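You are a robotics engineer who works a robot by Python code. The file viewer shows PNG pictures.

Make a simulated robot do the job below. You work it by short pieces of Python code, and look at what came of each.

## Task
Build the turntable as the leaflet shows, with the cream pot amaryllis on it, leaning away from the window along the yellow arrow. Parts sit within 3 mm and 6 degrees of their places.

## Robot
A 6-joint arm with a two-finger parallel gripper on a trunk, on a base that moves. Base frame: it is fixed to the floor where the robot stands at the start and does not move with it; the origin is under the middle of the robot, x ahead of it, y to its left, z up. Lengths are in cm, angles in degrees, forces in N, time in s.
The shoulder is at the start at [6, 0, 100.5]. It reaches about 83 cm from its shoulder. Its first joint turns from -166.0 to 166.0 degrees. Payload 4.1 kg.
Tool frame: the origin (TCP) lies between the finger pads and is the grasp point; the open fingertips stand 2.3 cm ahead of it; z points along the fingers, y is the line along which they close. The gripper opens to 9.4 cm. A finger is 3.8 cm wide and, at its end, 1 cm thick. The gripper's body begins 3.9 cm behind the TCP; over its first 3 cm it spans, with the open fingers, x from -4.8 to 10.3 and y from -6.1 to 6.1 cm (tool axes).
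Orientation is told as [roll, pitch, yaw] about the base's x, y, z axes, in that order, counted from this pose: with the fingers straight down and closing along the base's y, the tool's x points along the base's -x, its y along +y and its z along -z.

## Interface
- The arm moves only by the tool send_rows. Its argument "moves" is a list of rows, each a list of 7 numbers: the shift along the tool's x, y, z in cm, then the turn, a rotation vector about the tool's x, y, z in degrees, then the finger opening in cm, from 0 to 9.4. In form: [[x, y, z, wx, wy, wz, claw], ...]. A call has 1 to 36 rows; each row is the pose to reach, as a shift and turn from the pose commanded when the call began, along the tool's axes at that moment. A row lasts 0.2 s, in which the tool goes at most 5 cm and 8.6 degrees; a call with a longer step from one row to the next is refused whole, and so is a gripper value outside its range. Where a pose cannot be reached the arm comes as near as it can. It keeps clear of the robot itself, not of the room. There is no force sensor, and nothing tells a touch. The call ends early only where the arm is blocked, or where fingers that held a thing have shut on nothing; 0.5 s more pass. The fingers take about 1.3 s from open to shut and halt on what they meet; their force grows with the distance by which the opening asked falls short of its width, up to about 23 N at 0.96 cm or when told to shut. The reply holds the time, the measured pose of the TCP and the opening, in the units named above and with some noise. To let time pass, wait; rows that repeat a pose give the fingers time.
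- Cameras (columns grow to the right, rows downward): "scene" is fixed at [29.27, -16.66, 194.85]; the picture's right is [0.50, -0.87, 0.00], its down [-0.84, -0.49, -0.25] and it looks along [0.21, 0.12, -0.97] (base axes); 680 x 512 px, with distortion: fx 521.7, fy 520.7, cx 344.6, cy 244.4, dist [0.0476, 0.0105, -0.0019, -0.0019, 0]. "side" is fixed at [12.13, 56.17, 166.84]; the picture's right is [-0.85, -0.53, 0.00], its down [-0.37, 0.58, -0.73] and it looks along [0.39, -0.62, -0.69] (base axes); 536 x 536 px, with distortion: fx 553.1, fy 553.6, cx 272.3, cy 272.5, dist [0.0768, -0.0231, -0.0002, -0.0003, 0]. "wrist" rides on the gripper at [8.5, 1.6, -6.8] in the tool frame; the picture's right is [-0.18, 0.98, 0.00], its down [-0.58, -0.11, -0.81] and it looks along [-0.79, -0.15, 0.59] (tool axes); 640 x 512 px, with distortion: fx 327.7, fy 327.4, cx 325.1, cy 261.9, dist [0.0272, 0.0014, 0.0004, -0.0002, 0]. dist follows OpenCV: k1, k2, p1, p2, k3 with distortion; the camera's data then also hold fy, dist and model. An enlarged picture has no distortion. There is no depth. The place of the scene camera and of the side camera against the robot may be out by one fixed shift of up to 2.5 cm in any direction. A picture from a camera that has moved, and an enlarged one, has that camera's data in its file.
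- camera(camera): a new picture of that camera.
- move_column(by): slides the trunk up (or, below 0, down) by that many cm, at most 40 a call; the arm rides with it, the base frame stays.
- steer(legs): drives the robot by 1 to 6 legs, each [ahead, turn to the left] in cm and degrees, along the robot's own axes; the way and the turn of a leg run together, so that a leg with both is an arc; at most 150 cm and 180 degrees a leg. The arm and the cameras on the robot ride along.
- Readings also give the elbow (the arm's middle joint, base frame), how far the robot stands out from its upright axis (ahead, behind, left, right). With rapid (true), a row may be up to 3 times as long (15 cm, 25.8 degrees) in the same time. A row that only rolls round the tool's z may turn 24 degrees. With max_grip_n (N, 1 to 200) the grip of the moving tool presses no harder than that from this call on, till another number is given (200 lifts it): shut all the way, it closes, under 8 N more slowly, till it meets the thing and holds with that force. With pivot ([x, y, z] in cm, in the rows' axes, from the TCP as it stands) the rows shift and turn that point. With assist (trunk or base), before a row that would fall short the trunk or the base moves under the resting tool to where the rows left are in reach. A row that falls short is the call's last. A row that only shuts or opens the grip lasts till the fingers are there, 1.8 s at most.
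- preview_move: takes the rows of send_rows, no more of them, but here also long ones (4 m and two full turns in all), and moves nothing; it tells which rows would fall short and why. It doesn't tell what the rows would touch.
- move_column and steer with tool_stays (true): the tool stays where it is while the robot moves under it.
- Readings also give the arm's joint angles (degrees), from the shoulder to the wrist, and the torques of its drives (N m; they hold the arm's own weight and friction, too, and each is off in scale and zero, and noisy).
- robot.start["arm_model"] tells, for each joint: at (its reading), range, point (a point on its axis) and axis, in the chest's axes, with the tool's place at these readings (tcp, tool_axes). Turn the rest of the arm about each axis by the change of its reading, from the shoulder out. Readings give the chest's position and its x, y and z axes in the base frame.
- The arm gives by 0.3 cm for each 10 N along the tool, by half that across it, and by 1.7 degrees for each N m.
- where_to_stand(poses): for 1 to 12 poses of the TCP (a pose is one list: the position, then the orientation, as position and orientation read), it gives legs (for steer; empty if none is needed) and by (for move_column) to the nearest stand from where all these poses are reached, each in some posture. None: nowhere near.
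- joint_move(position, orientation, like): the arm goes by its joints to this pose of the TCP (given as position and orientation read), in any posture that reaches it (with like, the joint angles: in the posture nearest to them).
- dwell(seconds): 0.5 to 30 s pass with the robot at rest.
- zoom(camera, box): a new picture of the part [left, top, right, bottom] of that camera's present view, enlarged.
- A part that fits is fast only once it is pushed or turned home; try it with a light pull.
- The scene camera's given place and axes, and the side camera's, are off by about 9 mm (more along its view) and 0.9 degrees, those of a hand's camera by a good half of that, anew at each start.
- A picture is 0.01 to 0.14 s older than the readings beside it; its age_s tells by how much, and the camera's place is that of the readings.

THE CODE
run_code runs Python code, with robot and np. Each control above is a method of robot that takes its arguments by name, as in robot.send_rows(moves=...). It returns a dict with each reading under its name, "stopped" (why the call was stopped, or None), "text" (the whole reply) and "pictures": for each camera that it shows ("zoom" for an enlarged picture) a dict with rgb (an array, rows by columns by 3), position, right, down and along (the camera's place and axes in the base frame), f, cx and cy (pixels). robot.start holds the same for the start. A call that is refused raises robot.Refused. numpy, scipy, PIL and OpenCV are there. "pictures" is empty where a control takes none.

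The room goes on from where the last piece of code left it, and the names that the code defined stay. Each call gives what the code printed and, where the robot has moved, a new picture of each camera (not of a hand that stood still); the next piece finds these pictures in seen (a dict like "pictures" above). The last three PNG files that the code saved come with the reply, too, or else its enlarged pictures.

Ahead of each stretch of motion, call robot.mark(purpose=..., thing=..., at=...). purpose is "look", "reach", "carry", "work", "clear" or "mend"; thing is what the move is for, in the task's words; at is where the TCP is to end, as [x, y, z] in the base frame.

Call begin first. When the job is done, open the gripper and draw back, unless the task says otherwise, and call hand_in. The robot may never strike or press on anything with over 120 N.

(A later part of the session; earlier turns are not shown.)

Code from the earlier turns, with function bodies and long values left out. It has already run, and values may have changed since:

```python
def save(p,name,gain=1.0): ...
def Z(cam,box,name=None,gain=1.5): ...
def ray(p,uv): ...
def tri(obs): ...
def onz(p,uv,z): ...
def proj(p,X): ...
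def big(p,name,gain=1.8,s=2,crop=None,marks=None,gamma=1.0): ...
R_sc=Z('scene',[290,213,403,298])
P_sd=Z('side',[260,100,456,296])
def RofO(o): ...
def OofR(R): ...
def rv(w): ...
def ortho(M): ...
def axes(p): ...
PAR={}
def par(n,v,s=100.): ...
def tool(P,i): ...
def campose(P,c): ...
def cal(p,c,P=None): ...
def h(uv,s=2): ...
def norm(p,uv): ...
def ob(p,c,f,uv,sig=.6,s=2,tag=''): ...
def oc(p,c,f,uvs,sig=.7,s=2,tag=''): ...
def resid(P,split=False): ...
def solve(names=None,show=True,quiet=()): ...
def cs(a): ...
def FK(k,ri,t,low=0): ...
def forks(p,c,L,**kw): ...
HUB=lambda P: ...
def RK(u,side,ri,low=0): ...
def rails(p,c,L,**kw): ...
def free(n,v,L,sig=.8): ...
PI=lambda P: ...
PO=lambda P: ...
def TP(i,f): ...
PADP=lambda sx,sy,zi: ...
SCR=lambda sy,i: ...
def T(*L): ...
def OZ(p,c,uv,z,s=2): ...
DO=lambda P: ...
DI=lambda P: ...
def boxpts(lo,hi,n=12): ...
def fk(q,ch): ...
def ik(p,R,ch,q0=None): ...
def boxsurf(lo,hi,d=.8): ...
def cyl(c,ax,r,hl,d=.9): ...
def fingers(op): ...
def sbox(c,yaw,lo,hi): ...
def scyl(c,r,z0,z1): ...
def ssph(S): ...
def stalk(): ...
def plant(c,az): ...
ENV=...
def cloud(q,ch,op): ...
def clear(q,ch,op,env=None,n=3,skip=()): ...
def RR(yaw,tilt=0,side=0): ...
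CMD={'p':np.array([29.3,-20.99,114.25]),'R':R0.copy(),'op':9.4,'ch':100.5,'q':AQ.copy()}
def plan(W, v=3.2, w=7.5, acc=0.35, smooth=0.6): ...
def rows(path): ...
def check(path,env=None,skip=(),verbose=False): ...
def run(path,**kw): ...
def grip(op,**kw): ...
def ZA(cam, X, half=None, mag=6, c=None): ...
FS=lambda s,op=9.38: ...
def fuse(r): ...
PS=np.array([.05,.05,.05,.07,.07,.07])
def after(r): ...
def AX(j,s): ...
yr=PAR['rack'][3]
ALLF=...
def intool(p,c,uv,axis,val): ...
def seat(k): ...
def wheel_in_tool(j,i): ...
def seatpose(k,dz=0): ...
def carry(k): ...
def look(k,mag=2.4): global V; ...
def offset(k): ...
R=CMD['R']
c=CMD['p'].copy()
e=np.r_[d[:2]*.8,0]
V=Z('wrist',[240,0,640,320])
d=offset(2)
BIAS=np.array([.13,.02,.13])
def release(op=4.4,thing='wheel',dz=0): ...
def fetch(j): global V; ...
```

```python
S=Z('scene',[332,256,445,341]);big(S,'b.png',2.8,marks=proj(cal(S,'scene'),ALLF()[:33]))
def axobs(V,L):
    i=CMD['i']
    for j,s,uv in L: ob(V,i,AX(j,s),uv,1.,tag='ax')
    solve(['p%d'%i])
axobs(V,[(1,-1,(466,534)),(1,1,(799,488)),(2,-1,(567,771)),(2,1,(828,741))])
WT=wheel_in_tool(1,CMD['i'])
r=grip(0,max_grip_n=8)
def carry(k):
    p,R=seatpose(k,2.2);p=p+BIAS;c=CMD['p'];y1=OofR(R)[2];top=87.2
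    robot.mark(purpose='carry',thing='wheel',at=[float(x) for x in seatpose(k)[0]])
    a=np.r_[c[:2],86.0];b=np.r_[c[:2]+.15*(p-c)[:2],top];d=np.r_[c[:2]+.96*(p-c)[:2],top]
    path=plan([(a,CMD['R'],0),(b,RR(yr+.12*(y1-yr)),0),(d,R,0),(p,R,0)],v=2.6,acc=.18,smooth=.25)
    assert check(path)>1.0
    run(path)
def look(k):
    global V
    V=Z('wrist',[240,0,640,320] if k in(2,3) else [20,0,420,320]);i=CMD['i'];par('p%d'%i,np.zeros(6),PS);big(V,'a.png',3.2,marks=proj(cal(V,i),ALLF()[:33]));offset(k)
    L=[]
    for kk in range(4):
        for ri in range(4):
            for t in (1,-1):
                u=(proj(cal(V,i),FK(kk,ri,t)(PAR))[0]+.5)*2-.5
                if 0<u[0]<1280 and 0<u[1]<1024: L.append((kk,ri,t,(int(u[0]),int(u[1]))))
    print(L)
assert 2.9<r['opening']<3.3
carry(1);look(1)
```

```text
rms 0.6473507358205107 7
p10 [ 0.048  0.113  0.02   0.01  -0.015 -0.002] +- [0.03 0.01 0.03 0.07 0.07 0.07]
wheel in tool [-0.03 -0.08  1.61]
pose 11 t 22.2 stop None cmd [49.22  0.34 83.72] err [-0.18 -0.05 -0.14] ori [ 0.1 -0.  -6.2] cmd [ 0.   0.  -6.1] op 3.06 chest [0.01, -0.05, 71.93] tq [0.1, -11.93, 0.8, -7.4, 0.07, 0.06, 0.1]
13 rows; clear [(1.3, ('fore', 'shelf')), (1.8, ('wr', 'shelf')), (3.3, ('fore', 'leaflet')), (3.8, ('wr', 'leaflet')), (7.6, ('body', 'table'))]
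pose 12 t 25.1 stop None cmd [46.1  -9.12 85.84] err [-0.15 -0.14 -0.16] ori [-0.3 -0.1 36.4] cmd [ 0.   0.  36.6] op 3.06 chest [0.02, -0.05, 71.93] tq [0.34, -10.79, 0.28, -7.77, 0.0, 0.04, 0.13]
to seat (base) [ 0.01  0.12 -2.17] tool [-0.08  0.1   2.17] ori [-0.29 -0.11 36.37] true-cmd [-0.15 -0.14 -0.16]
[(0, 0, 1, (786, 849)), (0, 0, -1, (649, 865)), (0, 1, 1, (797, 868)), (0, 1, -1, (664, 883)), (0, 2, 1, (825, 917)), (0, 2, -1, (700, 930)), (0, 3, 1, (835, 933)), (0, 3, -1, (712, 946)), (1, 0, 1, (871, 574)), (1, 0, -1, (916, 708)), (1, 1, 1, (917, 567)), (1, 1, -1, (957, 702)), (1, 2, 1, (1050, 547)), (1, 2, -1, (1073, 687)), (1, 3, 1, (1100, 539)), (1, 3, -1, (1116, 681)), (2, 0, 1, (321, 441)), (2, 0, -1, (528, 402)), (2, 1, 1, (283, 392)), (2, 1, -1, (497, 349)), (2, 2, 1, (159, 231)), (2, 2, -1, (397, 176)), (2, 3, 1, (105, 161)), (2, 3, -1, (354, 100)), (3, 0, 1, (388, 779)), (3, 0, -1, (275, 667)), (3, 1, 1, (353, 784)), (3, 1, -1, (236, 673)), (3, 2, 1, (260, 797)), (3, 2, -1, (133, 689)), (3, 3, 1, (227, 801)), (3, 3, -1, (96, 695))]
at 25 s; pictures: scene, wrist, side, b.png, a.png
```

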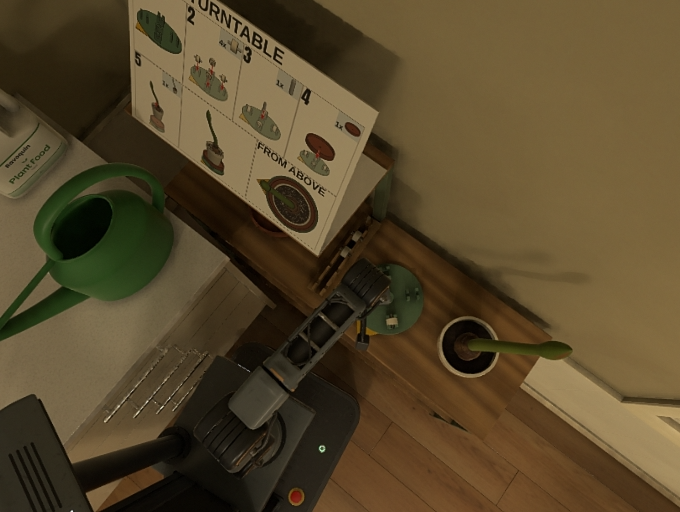

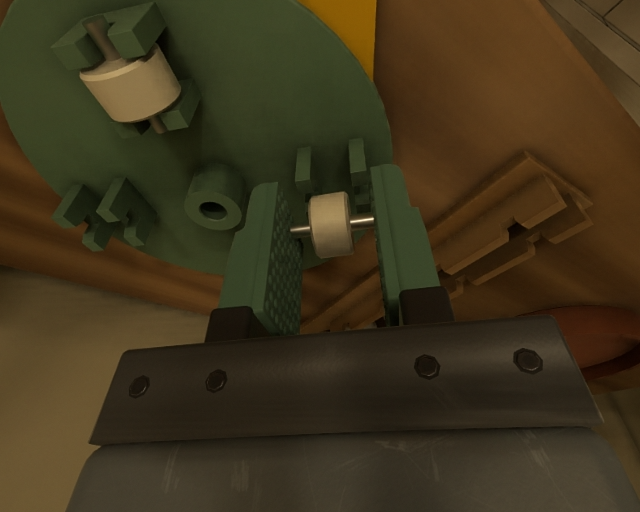

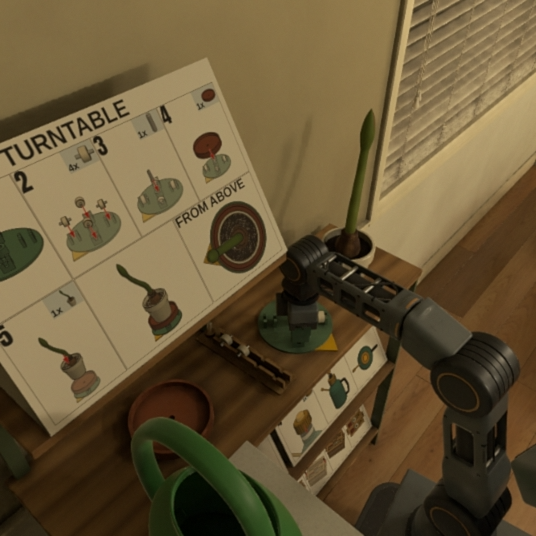

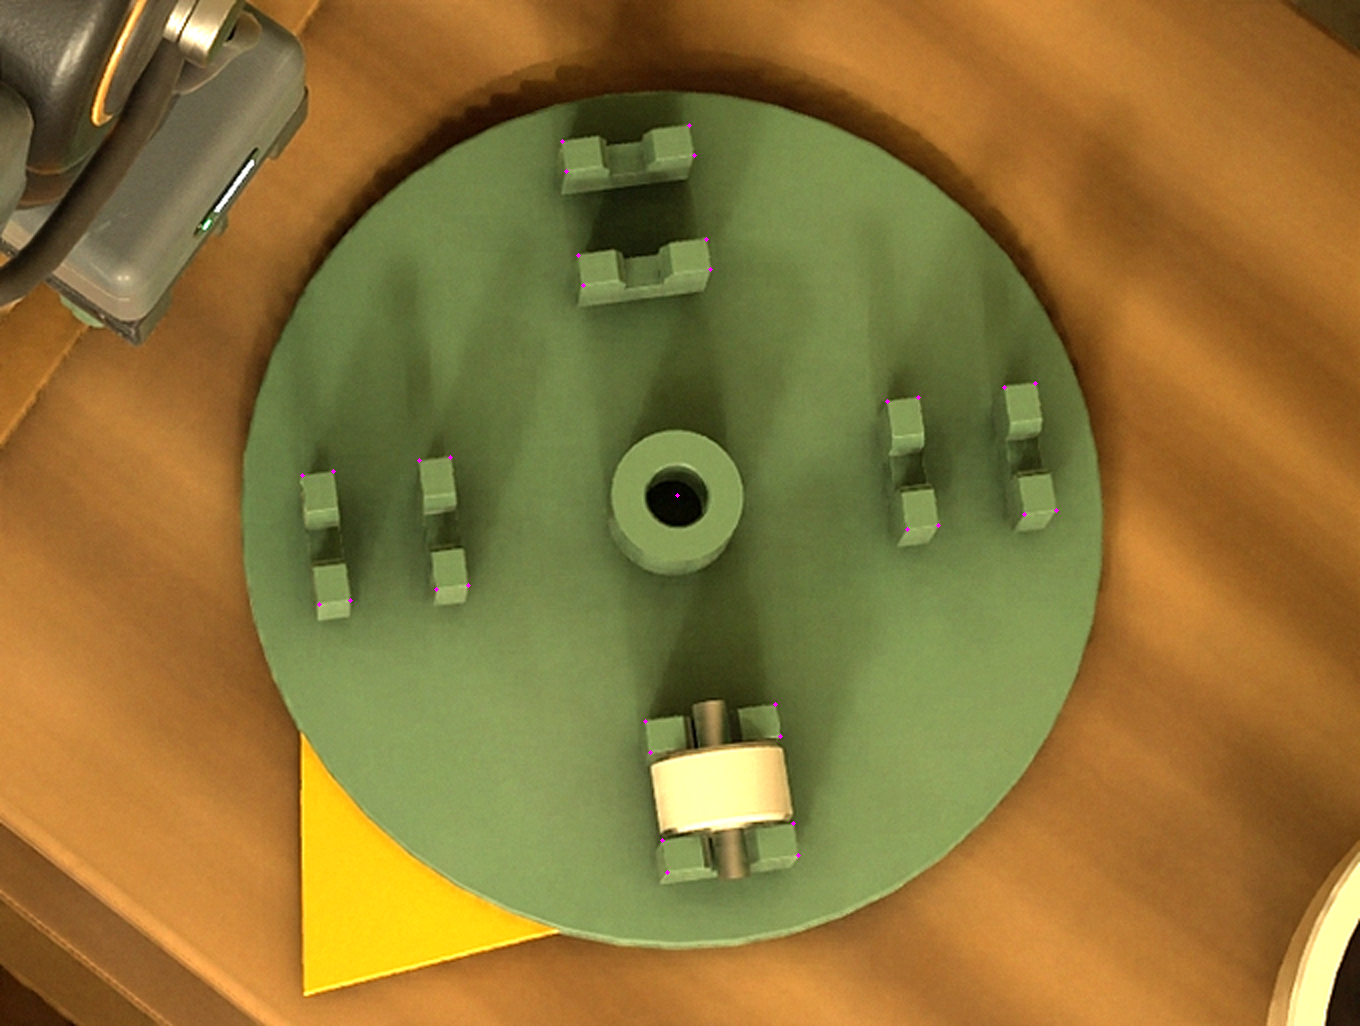

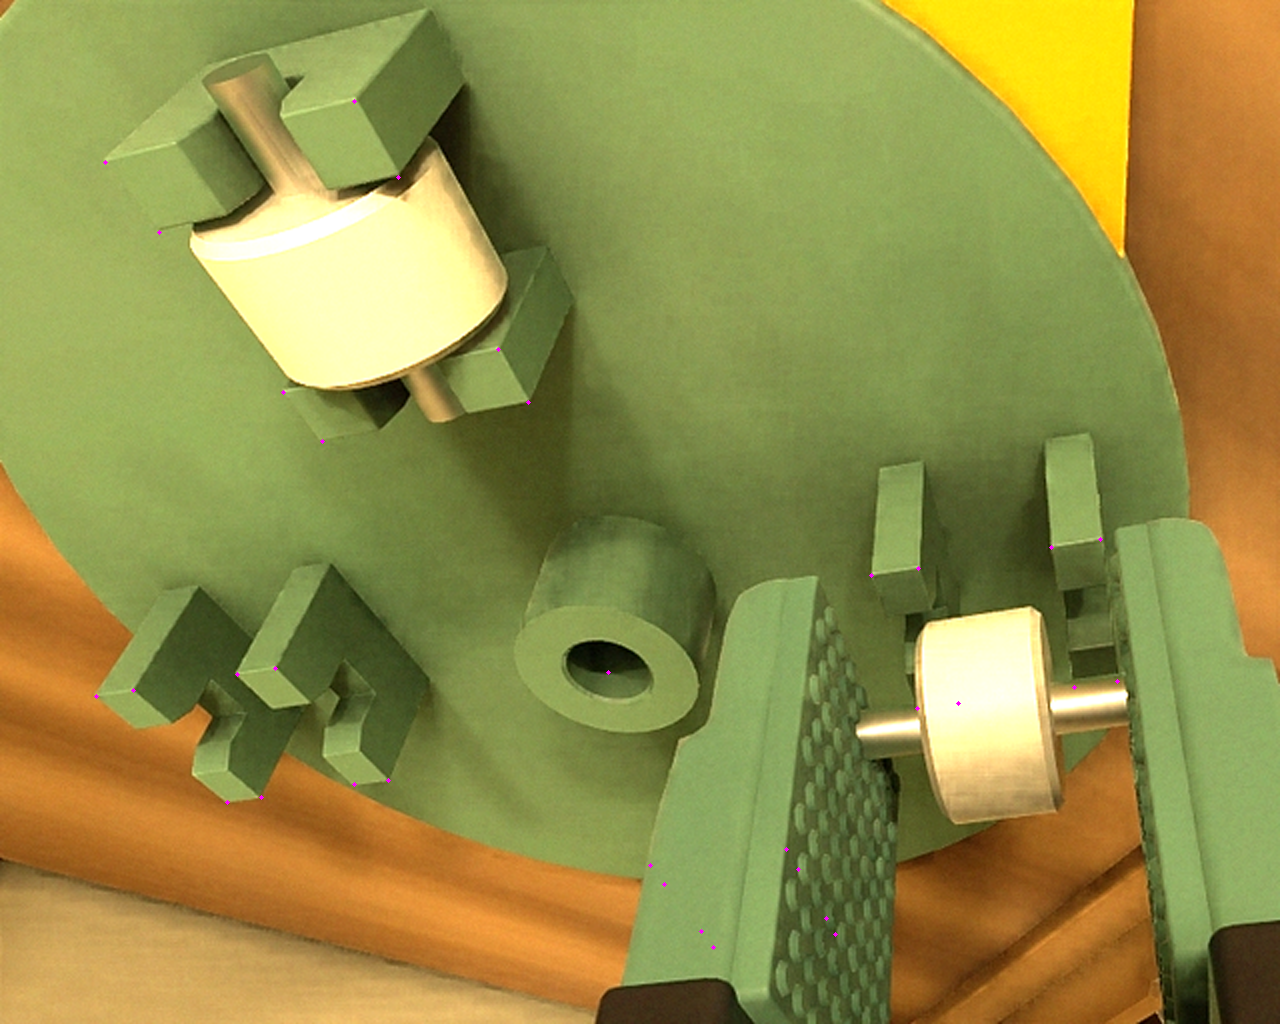

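```python
i=CMD['i']
forks(V,i,[(1,0,1,(872,575)),(1,1,1,(919,568)),(1,2,1,(1052,547)),(1,3,1,(1102,539)),(2,0,-1,(528,400)),(2,1,-1,(498,347)),(2,3,1,(106,160)),(2,3,-1,(355,98)),(2,2,-1,(397,174)),(3,0,1,(388,779)),(3,0,-1,(275,667)),(3,1,-1,(237,673)),(3,2,1,(260,796)),(3,2,-1,(134,689)),(3,3,-1,(98,695)),(1,0,1,1,(880,467)),(1,3,1,1,(1090,433))],sig=.8)
solve(['p%d'%i])
def lower(k):
    d=offset(k);c=CMD['p'].copy();R=CMD['R'];e=np.r_[d[:2]*.8,0];z=d[2]-.05
    run([(c+e*a+[0,0,z*b],R,0) for a,b in [(.7,.03),(1,.12),(1,.28),(1,.48),(1,.68),(1,.85),(1,.96),(1,1)]])
lower(1);look(1)
```

```text
rms 0.6345402541604664 6
p12 [ 0.023 -0.003 -0.006 -0.022 -0.016 -0.007] +- [0.01 0.01 0.01 0.06 0.06 0.04]
to seat (base) [-0.01  0.12 -2.16] tool [-0.06  0.12  2.16] ori [-0.32 -0.11 36.36] true-cmd [-0.13 -0.14 -0.17]
pose 13 t 27.1 stop None cmd [46.09 -9.02 83.63] err [-0.17 -0.02 -0.1 ] ori [-0.3  0.  36.3] cmd [ 0.   0.  36.6] op 3.06 chest [0.01, -0.05, 71.93] tq [0.38, -11.25, 0.24, -7.62, 0.17, 0.0, 0.03]
to seat (base) [ 0.04 -0.09 -0.01] tool [ 0.02 -0.1   0.01] ori [-0.29  0.01 36.32] true-cmd [-0.17 -0.02 -0.1 ]
[(0, 0, 1, (758, 964)), (0, 0, -1, (610, 979)), (0, 1, 1, (771, 982)), (0, 1, -1, (627, 996)), (1, 0, 1, (840, 703)), (1, 0, -1, (895, 832)), (1, 1, 1, (892, 696)), (1, 1, -1, (940, 827)), (1, 2, 1, (1040, 676)), (1, 2, -1, (1067, 812)), (1, 3, 1, (1096, 668)), (1, 3, -1, (1115, 806)), (2, 0, 1, (214, 571)), (2, 0, -1, (444, 531)), (2, 1, 1, (165, 521)), (2, 1, -1, (405, 477)), (2, 2, 1, (3, 355)), (2, 2, -1, (274, 296)), (2, 3, -1, (215, 215)), (3, 0, 1, (320, 900)), (3, 0, -1, (186, 794)), (3, 1, 1, (283, 904)), (3, 1, -1, (144, 800)), (3, 2, 1, (183, 916)), (3, 2, -1, (32, 815)), (3, 3, 1, (147, 920))]
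at 27 s; pictures: scene, wrist, side, a.png
```

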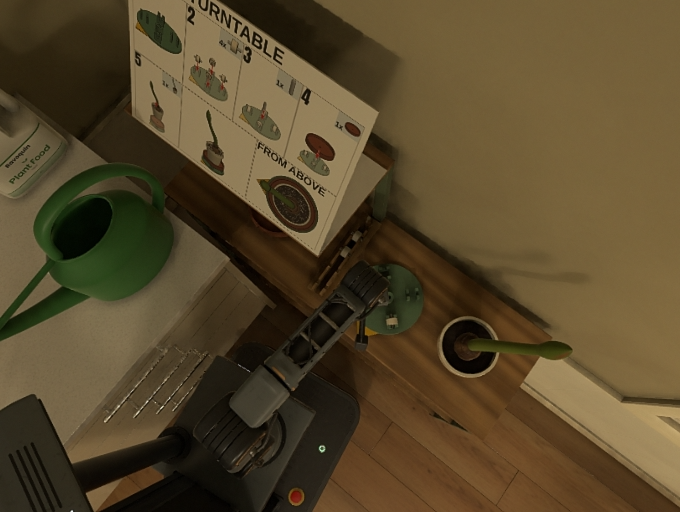

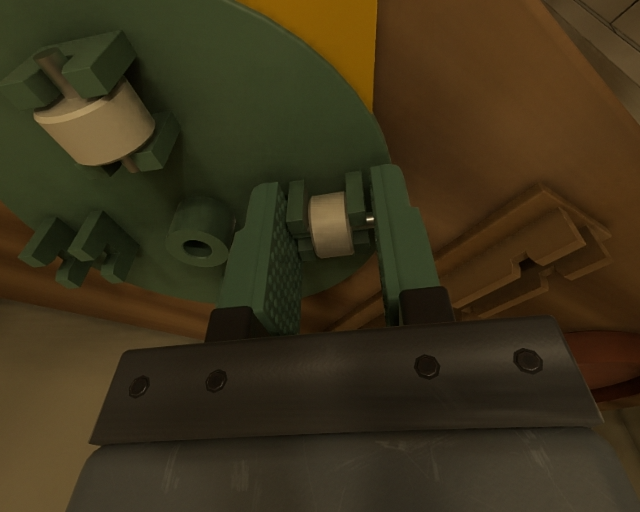

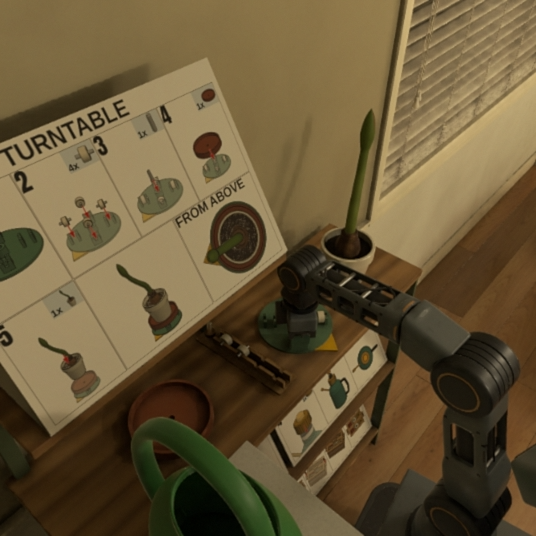

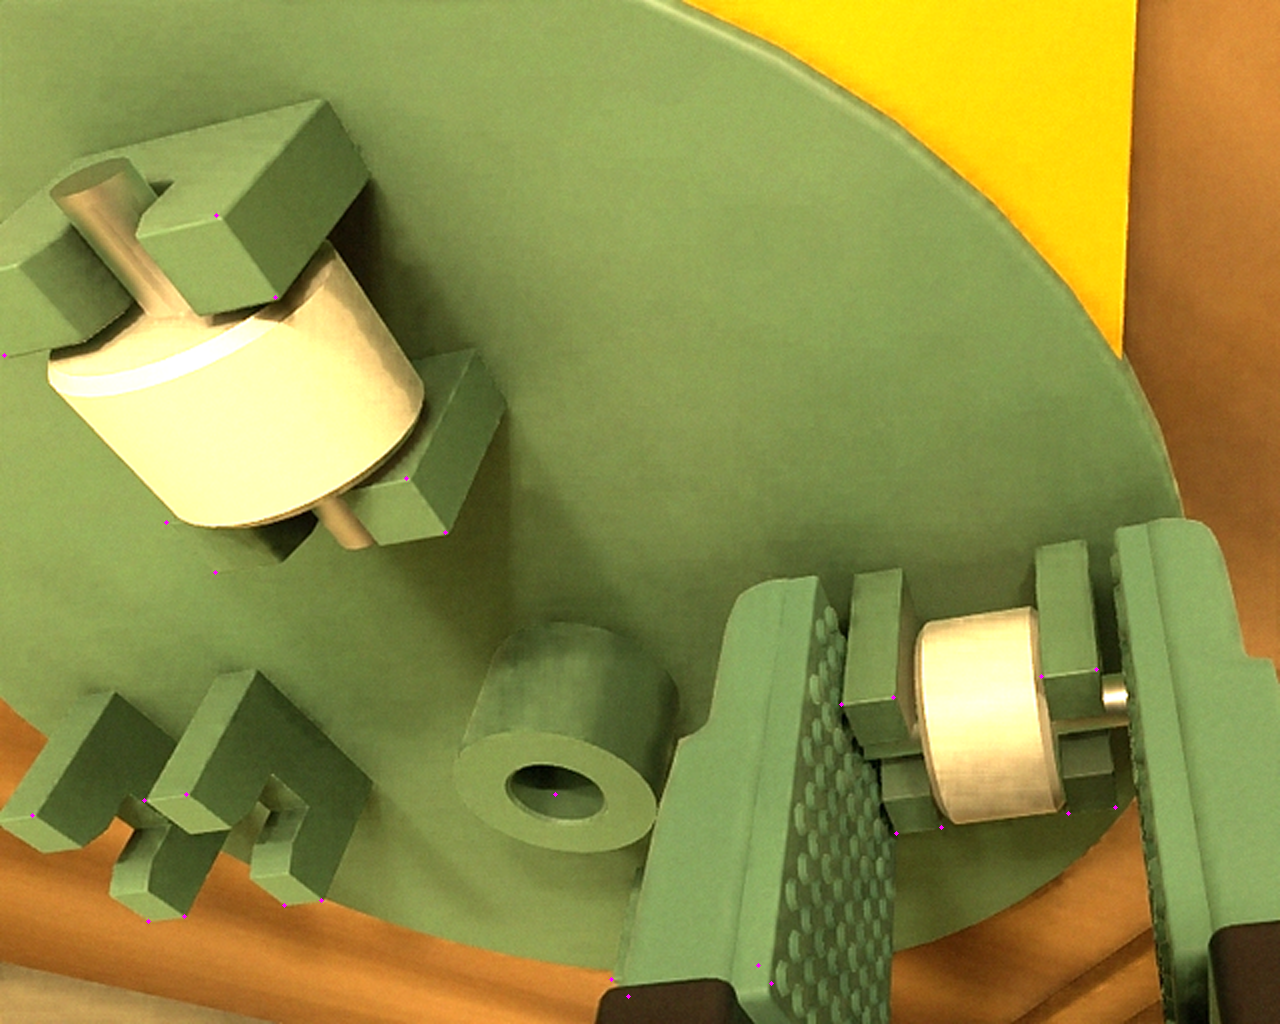

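```python
release();BIAS=np.array([.15,-.03,.13]);fetch(2)
S=Z('scene',[332,256,445,341]);big(S,'b.png',2.8,s=1.5,marks=proj(cal(S,'scene'),ALLF()[:33]))
```

```text
pose 14 t 27.8 stop None cmd [46.09 -9.02 83.63] err [-0.16 -0.04 -0.08] ori [ 0.2 -0.1 36.4] cmd [ 0.   0.  36.6] op 4.38 chest [0.01, -0.05, 71.93] tq [0.26, -11.12, 0.46, -7.19, -0.01, 0.04, 0.05]
13 rows; clear [(1.5, ('fore', 'shelf')), (1.9, ('wr', 'shelf')), (3.4, ('fore', 'leaflet')), (3.9, ('wr', 'leaflet')), (5.8, ('body', 'post'))]
pose 15 t 30.9 stop None cmd [53.74 -0.18 83.72] err [-0.08  0.15 -0.17] ori [-0.1 -0.  -6.1] cmd [ 0.   0.  -6.1] op 4.38 chest [0.01, -0.05, 71.93] tq [0.48, -14.63, 0.42, -7.51, 0.07, -0.02, 0.09]
at 31 s; pictures: scene, wrist, side, a.png, b.png
```

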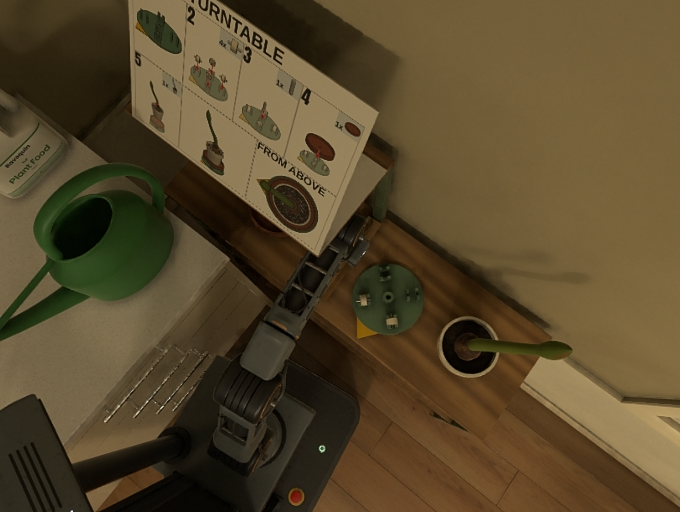

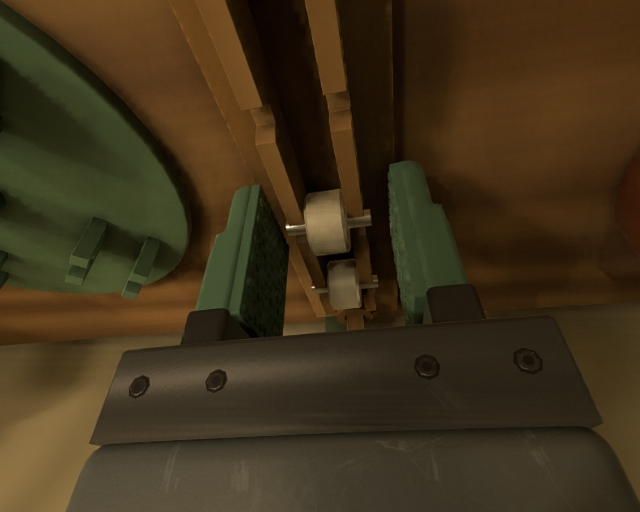

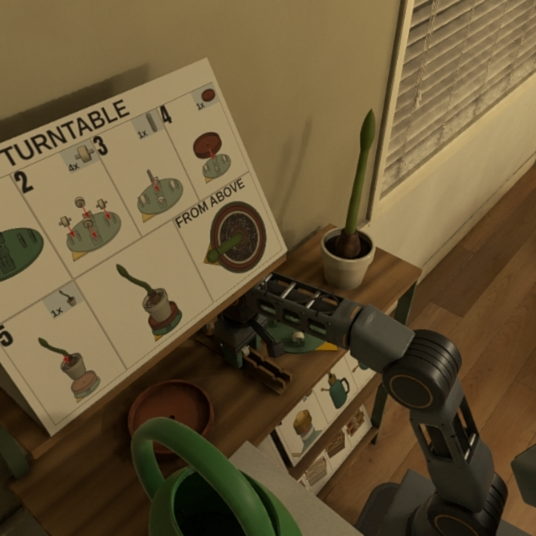

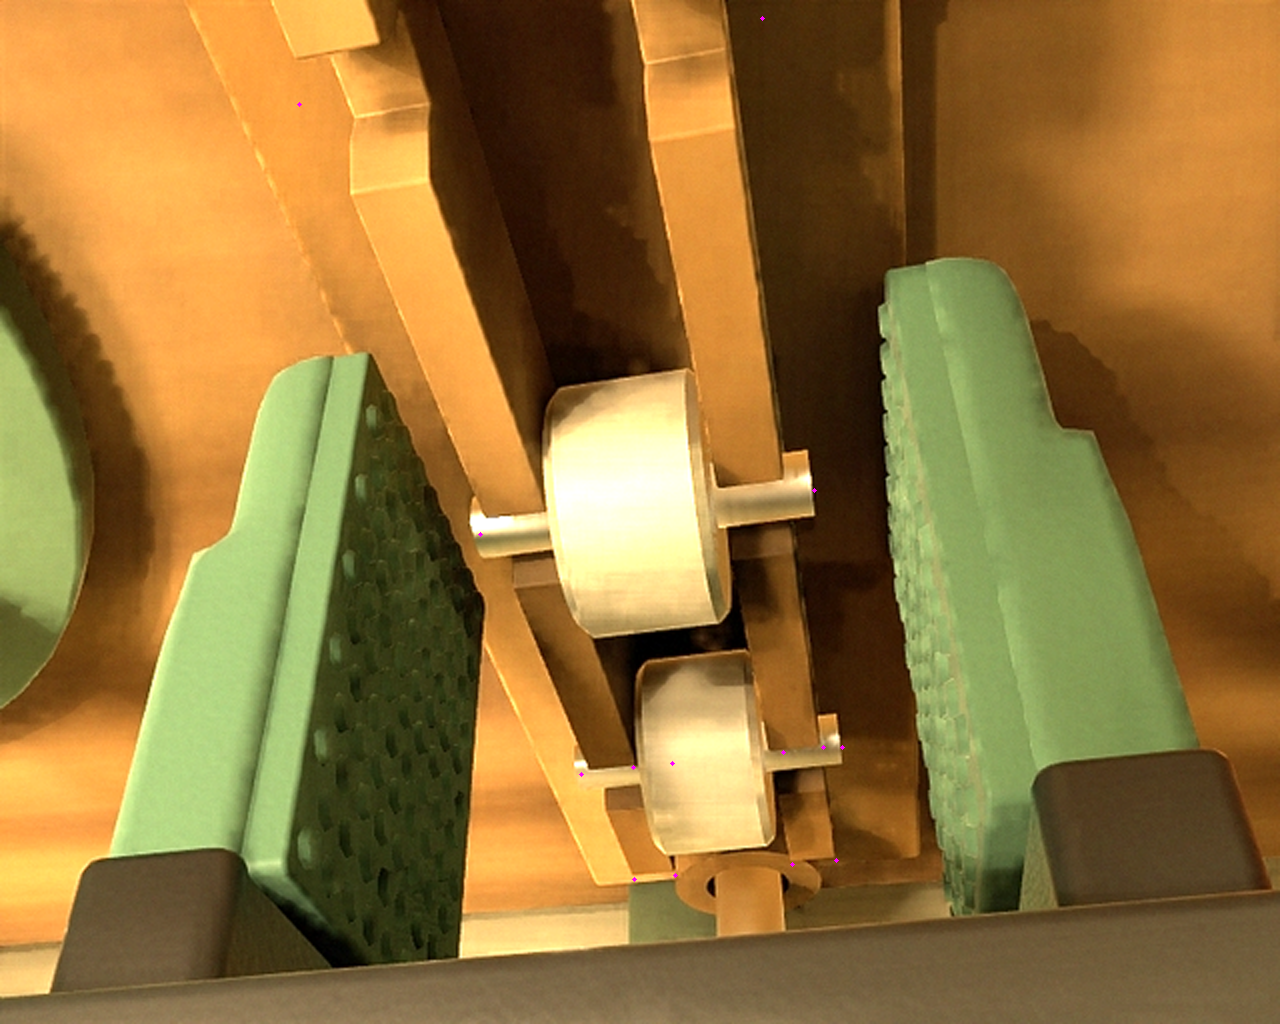

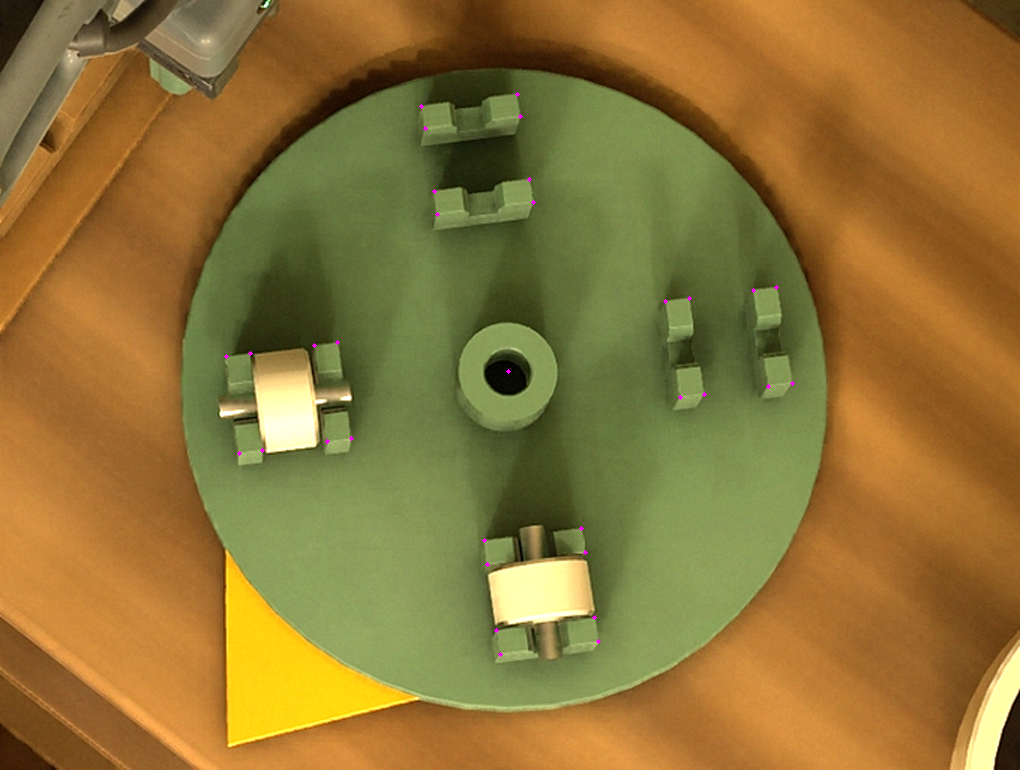

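```python
axobs(V,[(2,-1,(476,527)),(2,1,(811,483)),(3,-1,(578,768)),(3,1,(838,739))])
def take(j):
    global WT
    t,R=tool(PAR,CMD['i']);w=R.T@(AX(j,0)(PAR)-t);WT=wheel_in_tool(j,CMD['i'])
    p=CMD['p']+R[:,1]*w[1]*.7
    r=run(([(p,CMD['R'],0)] if abs(w[1])>.1 else [])+[(p if abs(w[1])>.1 else CMD['p'],CMD['R'],0)],max_grip_n=8) if abs(w[1])<=.1 else run([(p,CMD['R'],4.0),(p,CMD['R'],0)],max_grip_n=8)
    assert 2.9<r['opening']<3.3
take(2);BIAS=np.array([.13,.02,.13]);carry(3);look(3)
```

```text
rms 0.6347264778056437 6
p15 [ 0.043  0.026  0.058  0.003 -0.015  0.005] +- [0.03 0.01 0.03 0.07 0.07 0.07]
wheel in tool [ 0.1  -0.15  1.62]
pose 16 t 32.4 stop None cmd [53.73 -0.28 83.72] err [-0.15  0.08 -0.23] ori [-0.1 -0.  -6.1] cmd [ 0.   0.  -6.1] op 3.11 chest [0.01, -0.05, 71.93] tq [0.16, -13.83, 0.56, -7.34, 0.04, 0.04, 0.09]
14 rows; clear [(1.5, ('fore', 'shelf')), (1.8, ('wr', 'shelf')), (2.2, ('cam', 'pot')), (3.5, ('fore', 'leaflet')), (3.8, ('wr', 'leaflet'))]
pose 17 t 35.5 stop None cmd [ 52.65 -17.72  85.85] err [-0.12  0.06 -0.12] ori [ 0.1 -0.1 36.4] cmd [ 0.   0.  36.6] op 3.11 chest [0.01, -0.05, 71.93] tq [0.09, -15.92, 0.35, -7.78, -0.07, 0.04, 0.1]
to seat (base) [-0.01 -0.08 -2.21] tool [ 0.07 -0.06  2.21] ori [ 0.07 -0.12 36.37] true-cmd [-0.12  0.06 -0.12]
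[(0, 0, 1, (788, 751)), (0, 0, -1, (620, 772)), (0, 1, 1, (780, 776)), (0, 1, -1, (617, 795)), (0, 2, 1, (762, 837)), (0, 2, -1, (611, 854)), (0, 3, 1, (756, 857)), (0, 3, -1, (609, 873)), (1, 0, 1, (1176, 390)), (1, 0, -1, (1081, 569)), (1, 1, 1, (1238, 380)), (1, 1, -1, (1134, 562)), (2, 0, 1, (679, 205)), (2, 0, -1, (967, 148)), (2, 1, 1, (686, 134)), (2, 1, -1, (990, 70)), (3, 0, 1, (411, 665)), (3, 0, -1, (392, 518)), (3, 1, 1, (368, 671)), (3, 1, -1, (343, 526)), (3, 2, 1, (251, 687)), (3, 2, -1, (209, 548)), (3, 3, 1, (210, 693)), (3, 3, -1, (161, 556))]
at 36 s; pictures: scene, wrist, side, a.png
```

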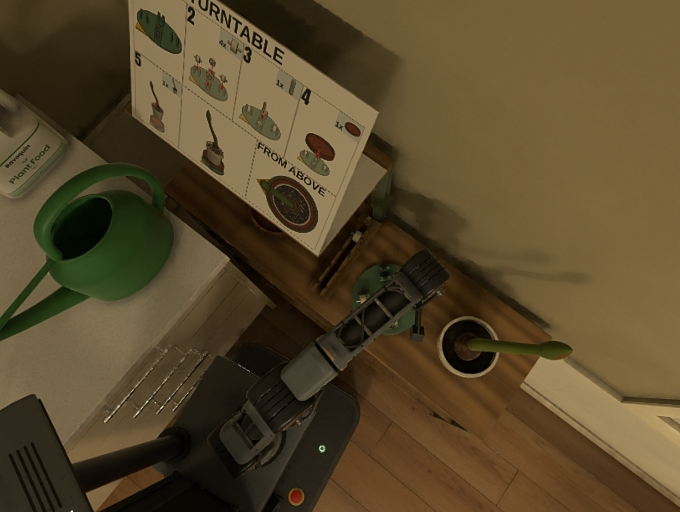

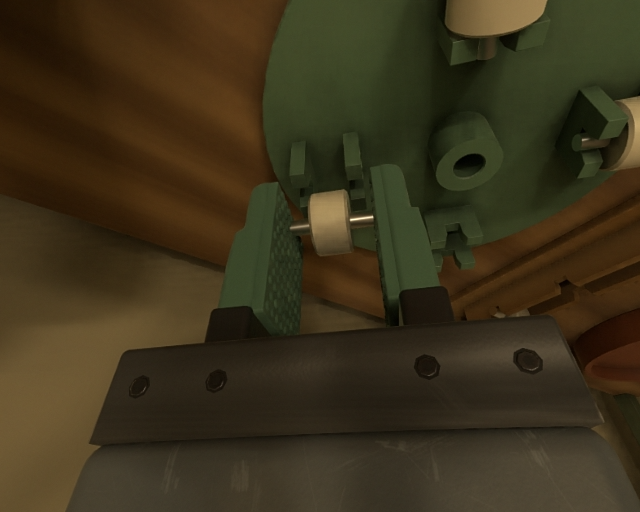

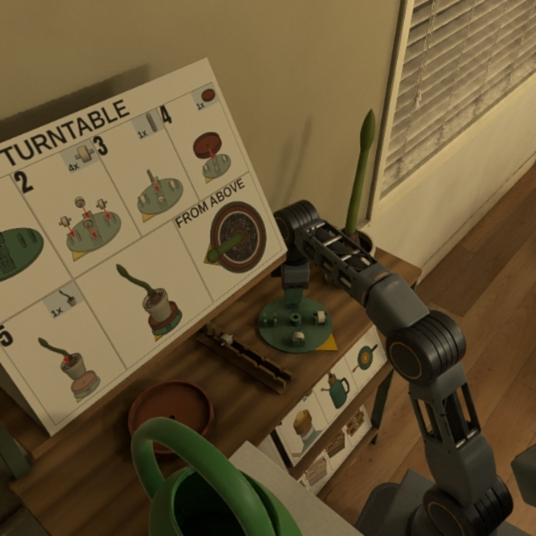

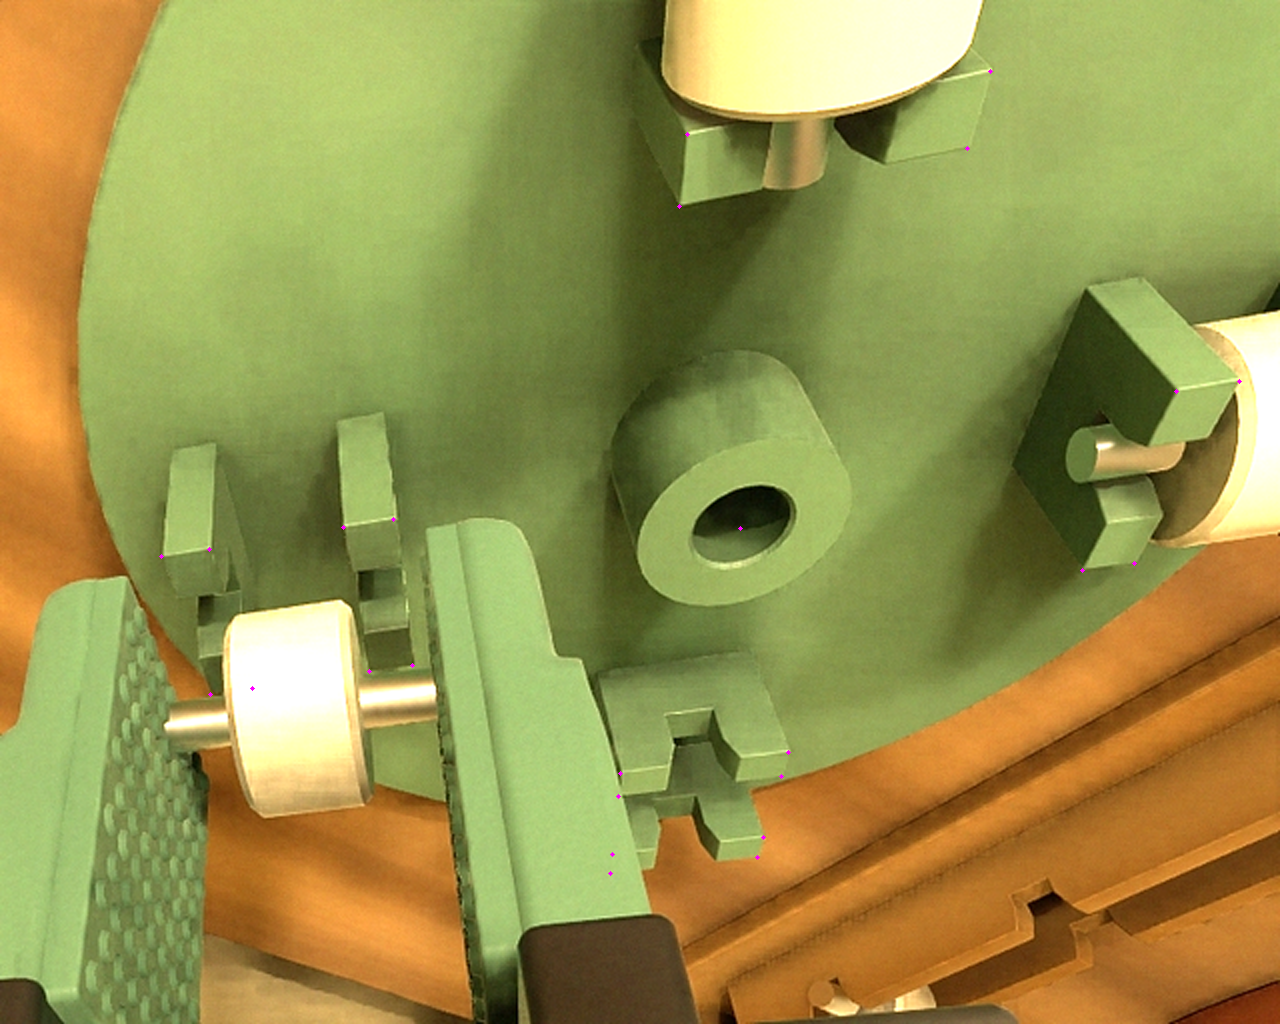

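```python
w=intool(V,CMD['i'],(168,727),2,1.58);print(w);WT=np.array([w[0],0,1.58])
def lower(k,g=.6):
    d=offset(k);c=CMD['p'].copy();R=CMD['R'];e=np.r_[d[:2]*g,0];z=d[2]-.03
    run([(c+e*a+[0,0,z*b],R,0) for a,b in [(.7,.03),(1,.12),(1,.28),(1,.48),(1,.68),(1,.85),(1,.96),(1,1)]])
lower(3);look(3)
```

```text
[ 0.11 -1.61  1.58]
to seat (base) [-0.01 -0.08 -2.25] tool [ 0.06 -0.06  2.25] ori [ 0.07 -0.12 36.37] true-cmd [-0.12  0.06 -0.12]
pose 18 t 37.3 stop None cmd [ 52.64 -17.77  83.57] err [-0.2   0.04 -0.05] ori [ 0.  -0.1 36.3] cmd [ 0.   0.  36.6] op 3.11 chest [-0.0, -0.05, 71.93] tq [0.32, -14.47, 0.48, -6.78, 0.16, 0.04, 0.08]
to seat (base) [ 0.08 -0.02 -0.04] tool [-0.06 -0.06  0.04] ori [ 0.04 -0.12 36.3 ] true-cmd [-0.2   0.04 -0.05]
[(0, 0, 1, (834, 882)), (0, 0, -1, (651, 901)), (0, 1, 1, (825, 905)), (0, 1, -1, (648, 923)), (0, 2, 1, (802, 960)), (0, 2, -1, (639, 975)), (0, 3, 1, (795, 978)), (0, 3, -1, (636, 993)), (1, 0, -1, (1170, 711)), (1, 1, -1, (1229, 704)), (2, 0, 1, (742, 351)), (2, 0, -1, (1078, 291)), (2, 1, 1, (754, 277)), (2, 1, -1, (1112, 210)), (2, 2, 1, (797, 21)), (3, 0, 1, (427, 803)), (3, 0, -1, (409, 663)), (3, 1, 1, (380, 808)), (3, 1, -1, (353, 671)), (3, 2, 1, (252, 824)), (3, 2, -1, (204, 693)), (3, 3, 1, (206, 830)), (3, 3, -1, (152, 700))]
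at 37 s; pictures: scene, wrist, side, a.png
```

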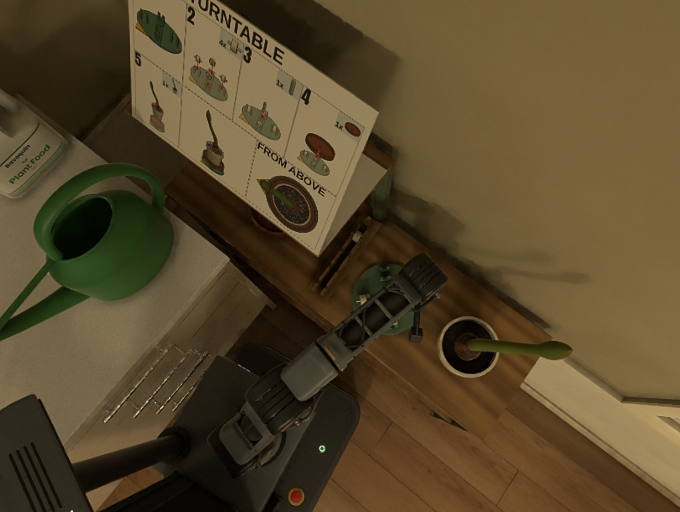

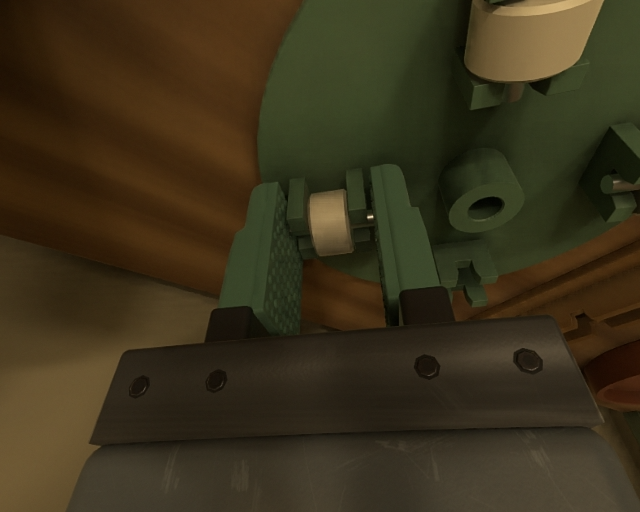

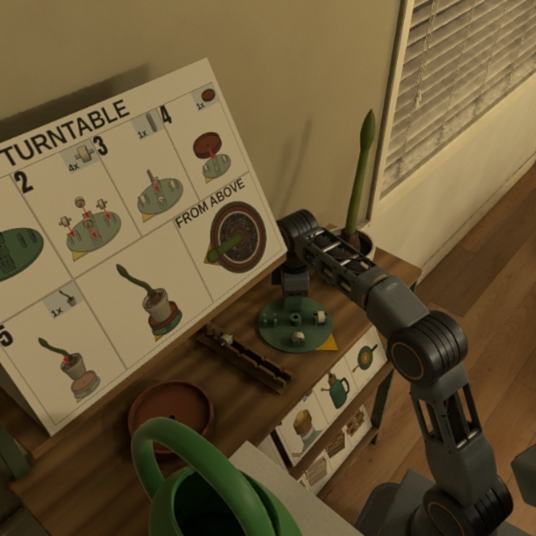

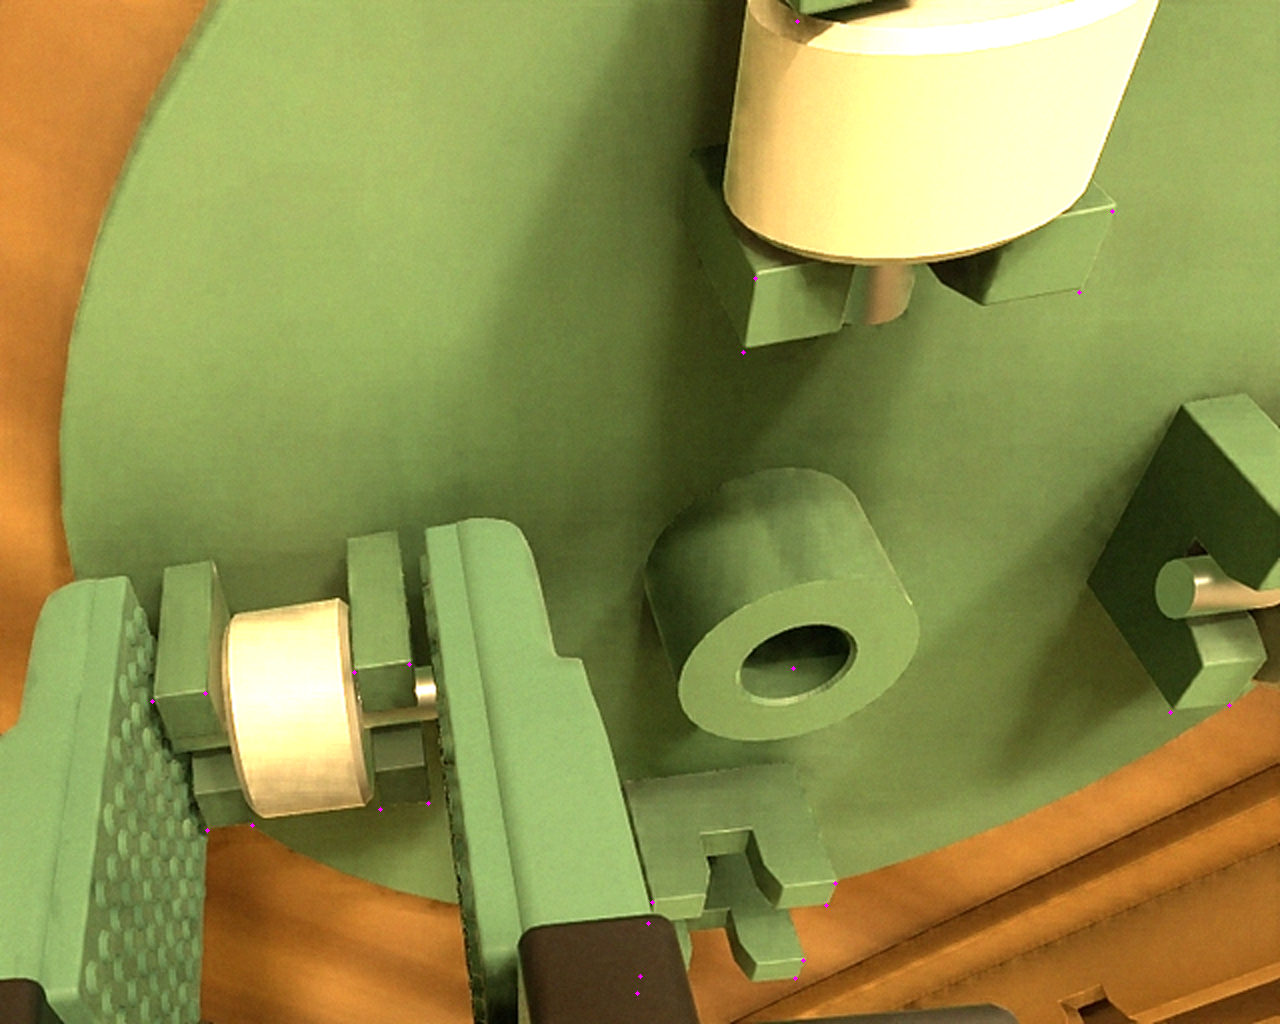

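```python
X=T((R_sc,'scene',(333,532)),(P_sd,'side',(142,838)));print('shelf',X)
pf=[OZ(R_sc,'scene',u,79.95) for u in [(993,40),(1093,110),(1145,50)]];print(pf)
ENV['post']=sbox([pf[1][0],pf[1][1],0],-8,[0,0,80],[1.7,2.45,111]);ENV['pin']=scyl(PAR['pin'],.5,80,84.1)
ENV['table']=sbox([32.5,-44.4,0],-8,[0,0,77],[27.7,95,79.95]);ENV['pot']=scyl(PAR['pot'],6.1,80,90.2);ENV['plant']=ssph(plant(PAR['pot'][:3],-74.6))
release();BIAS=np.array([.1,-.1,.13]);fetch(3)
S=Z('scene',[332,256,445,341]);big(S,'b.png',2.8,s=1.5,marks=proj(cal(S,'scene'),ALLF()[:33]))
```

```text
shelf (array([ 44.58,  -0.72, 111.67]), [0.14, 0.14])
[array([64.61, -1.13, 79.95]), array([64.3 , -3.51, 79.95]), array([65.86, -3.81, 79.95])]
pose 19 t 38.1 stop None cmd [ 52.64 -17.77  83.57] err [-0.18  0.06 -0.1 ] ori [-0.  -0.2 36.5] cmd [ 0.   0.  36.6] op 4.38 chest [0.01, -0.05, 71.93] tq [0.6, -15.43, 0.54, -7.68, 0.06, 0.05, 0.07]
14 rows; clear [(1.6, ('body', 'post')), (1.7, ('fore', 'shelf')), (1.9, ('wr', 'shelf')), (2.0, ('cam', 'pot')), (2.6, ('fing', 'pin'))]
pose 20 t 41.3 stop None cmd [58.17 -0.73 83.72] err [-0.08 -0.03 -0.27] ori [-0.2 -0.  -6.1] cmd [ 0.   0.  -6.1] op 4.38 chest [0.01, -0.05, 71.93] tq [0.42, -16.46, 0.5, -7.57, 0.06, 0.02, 0.03]
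at 41 s; pictures: scene, wrist, side, a.png, b.png
```

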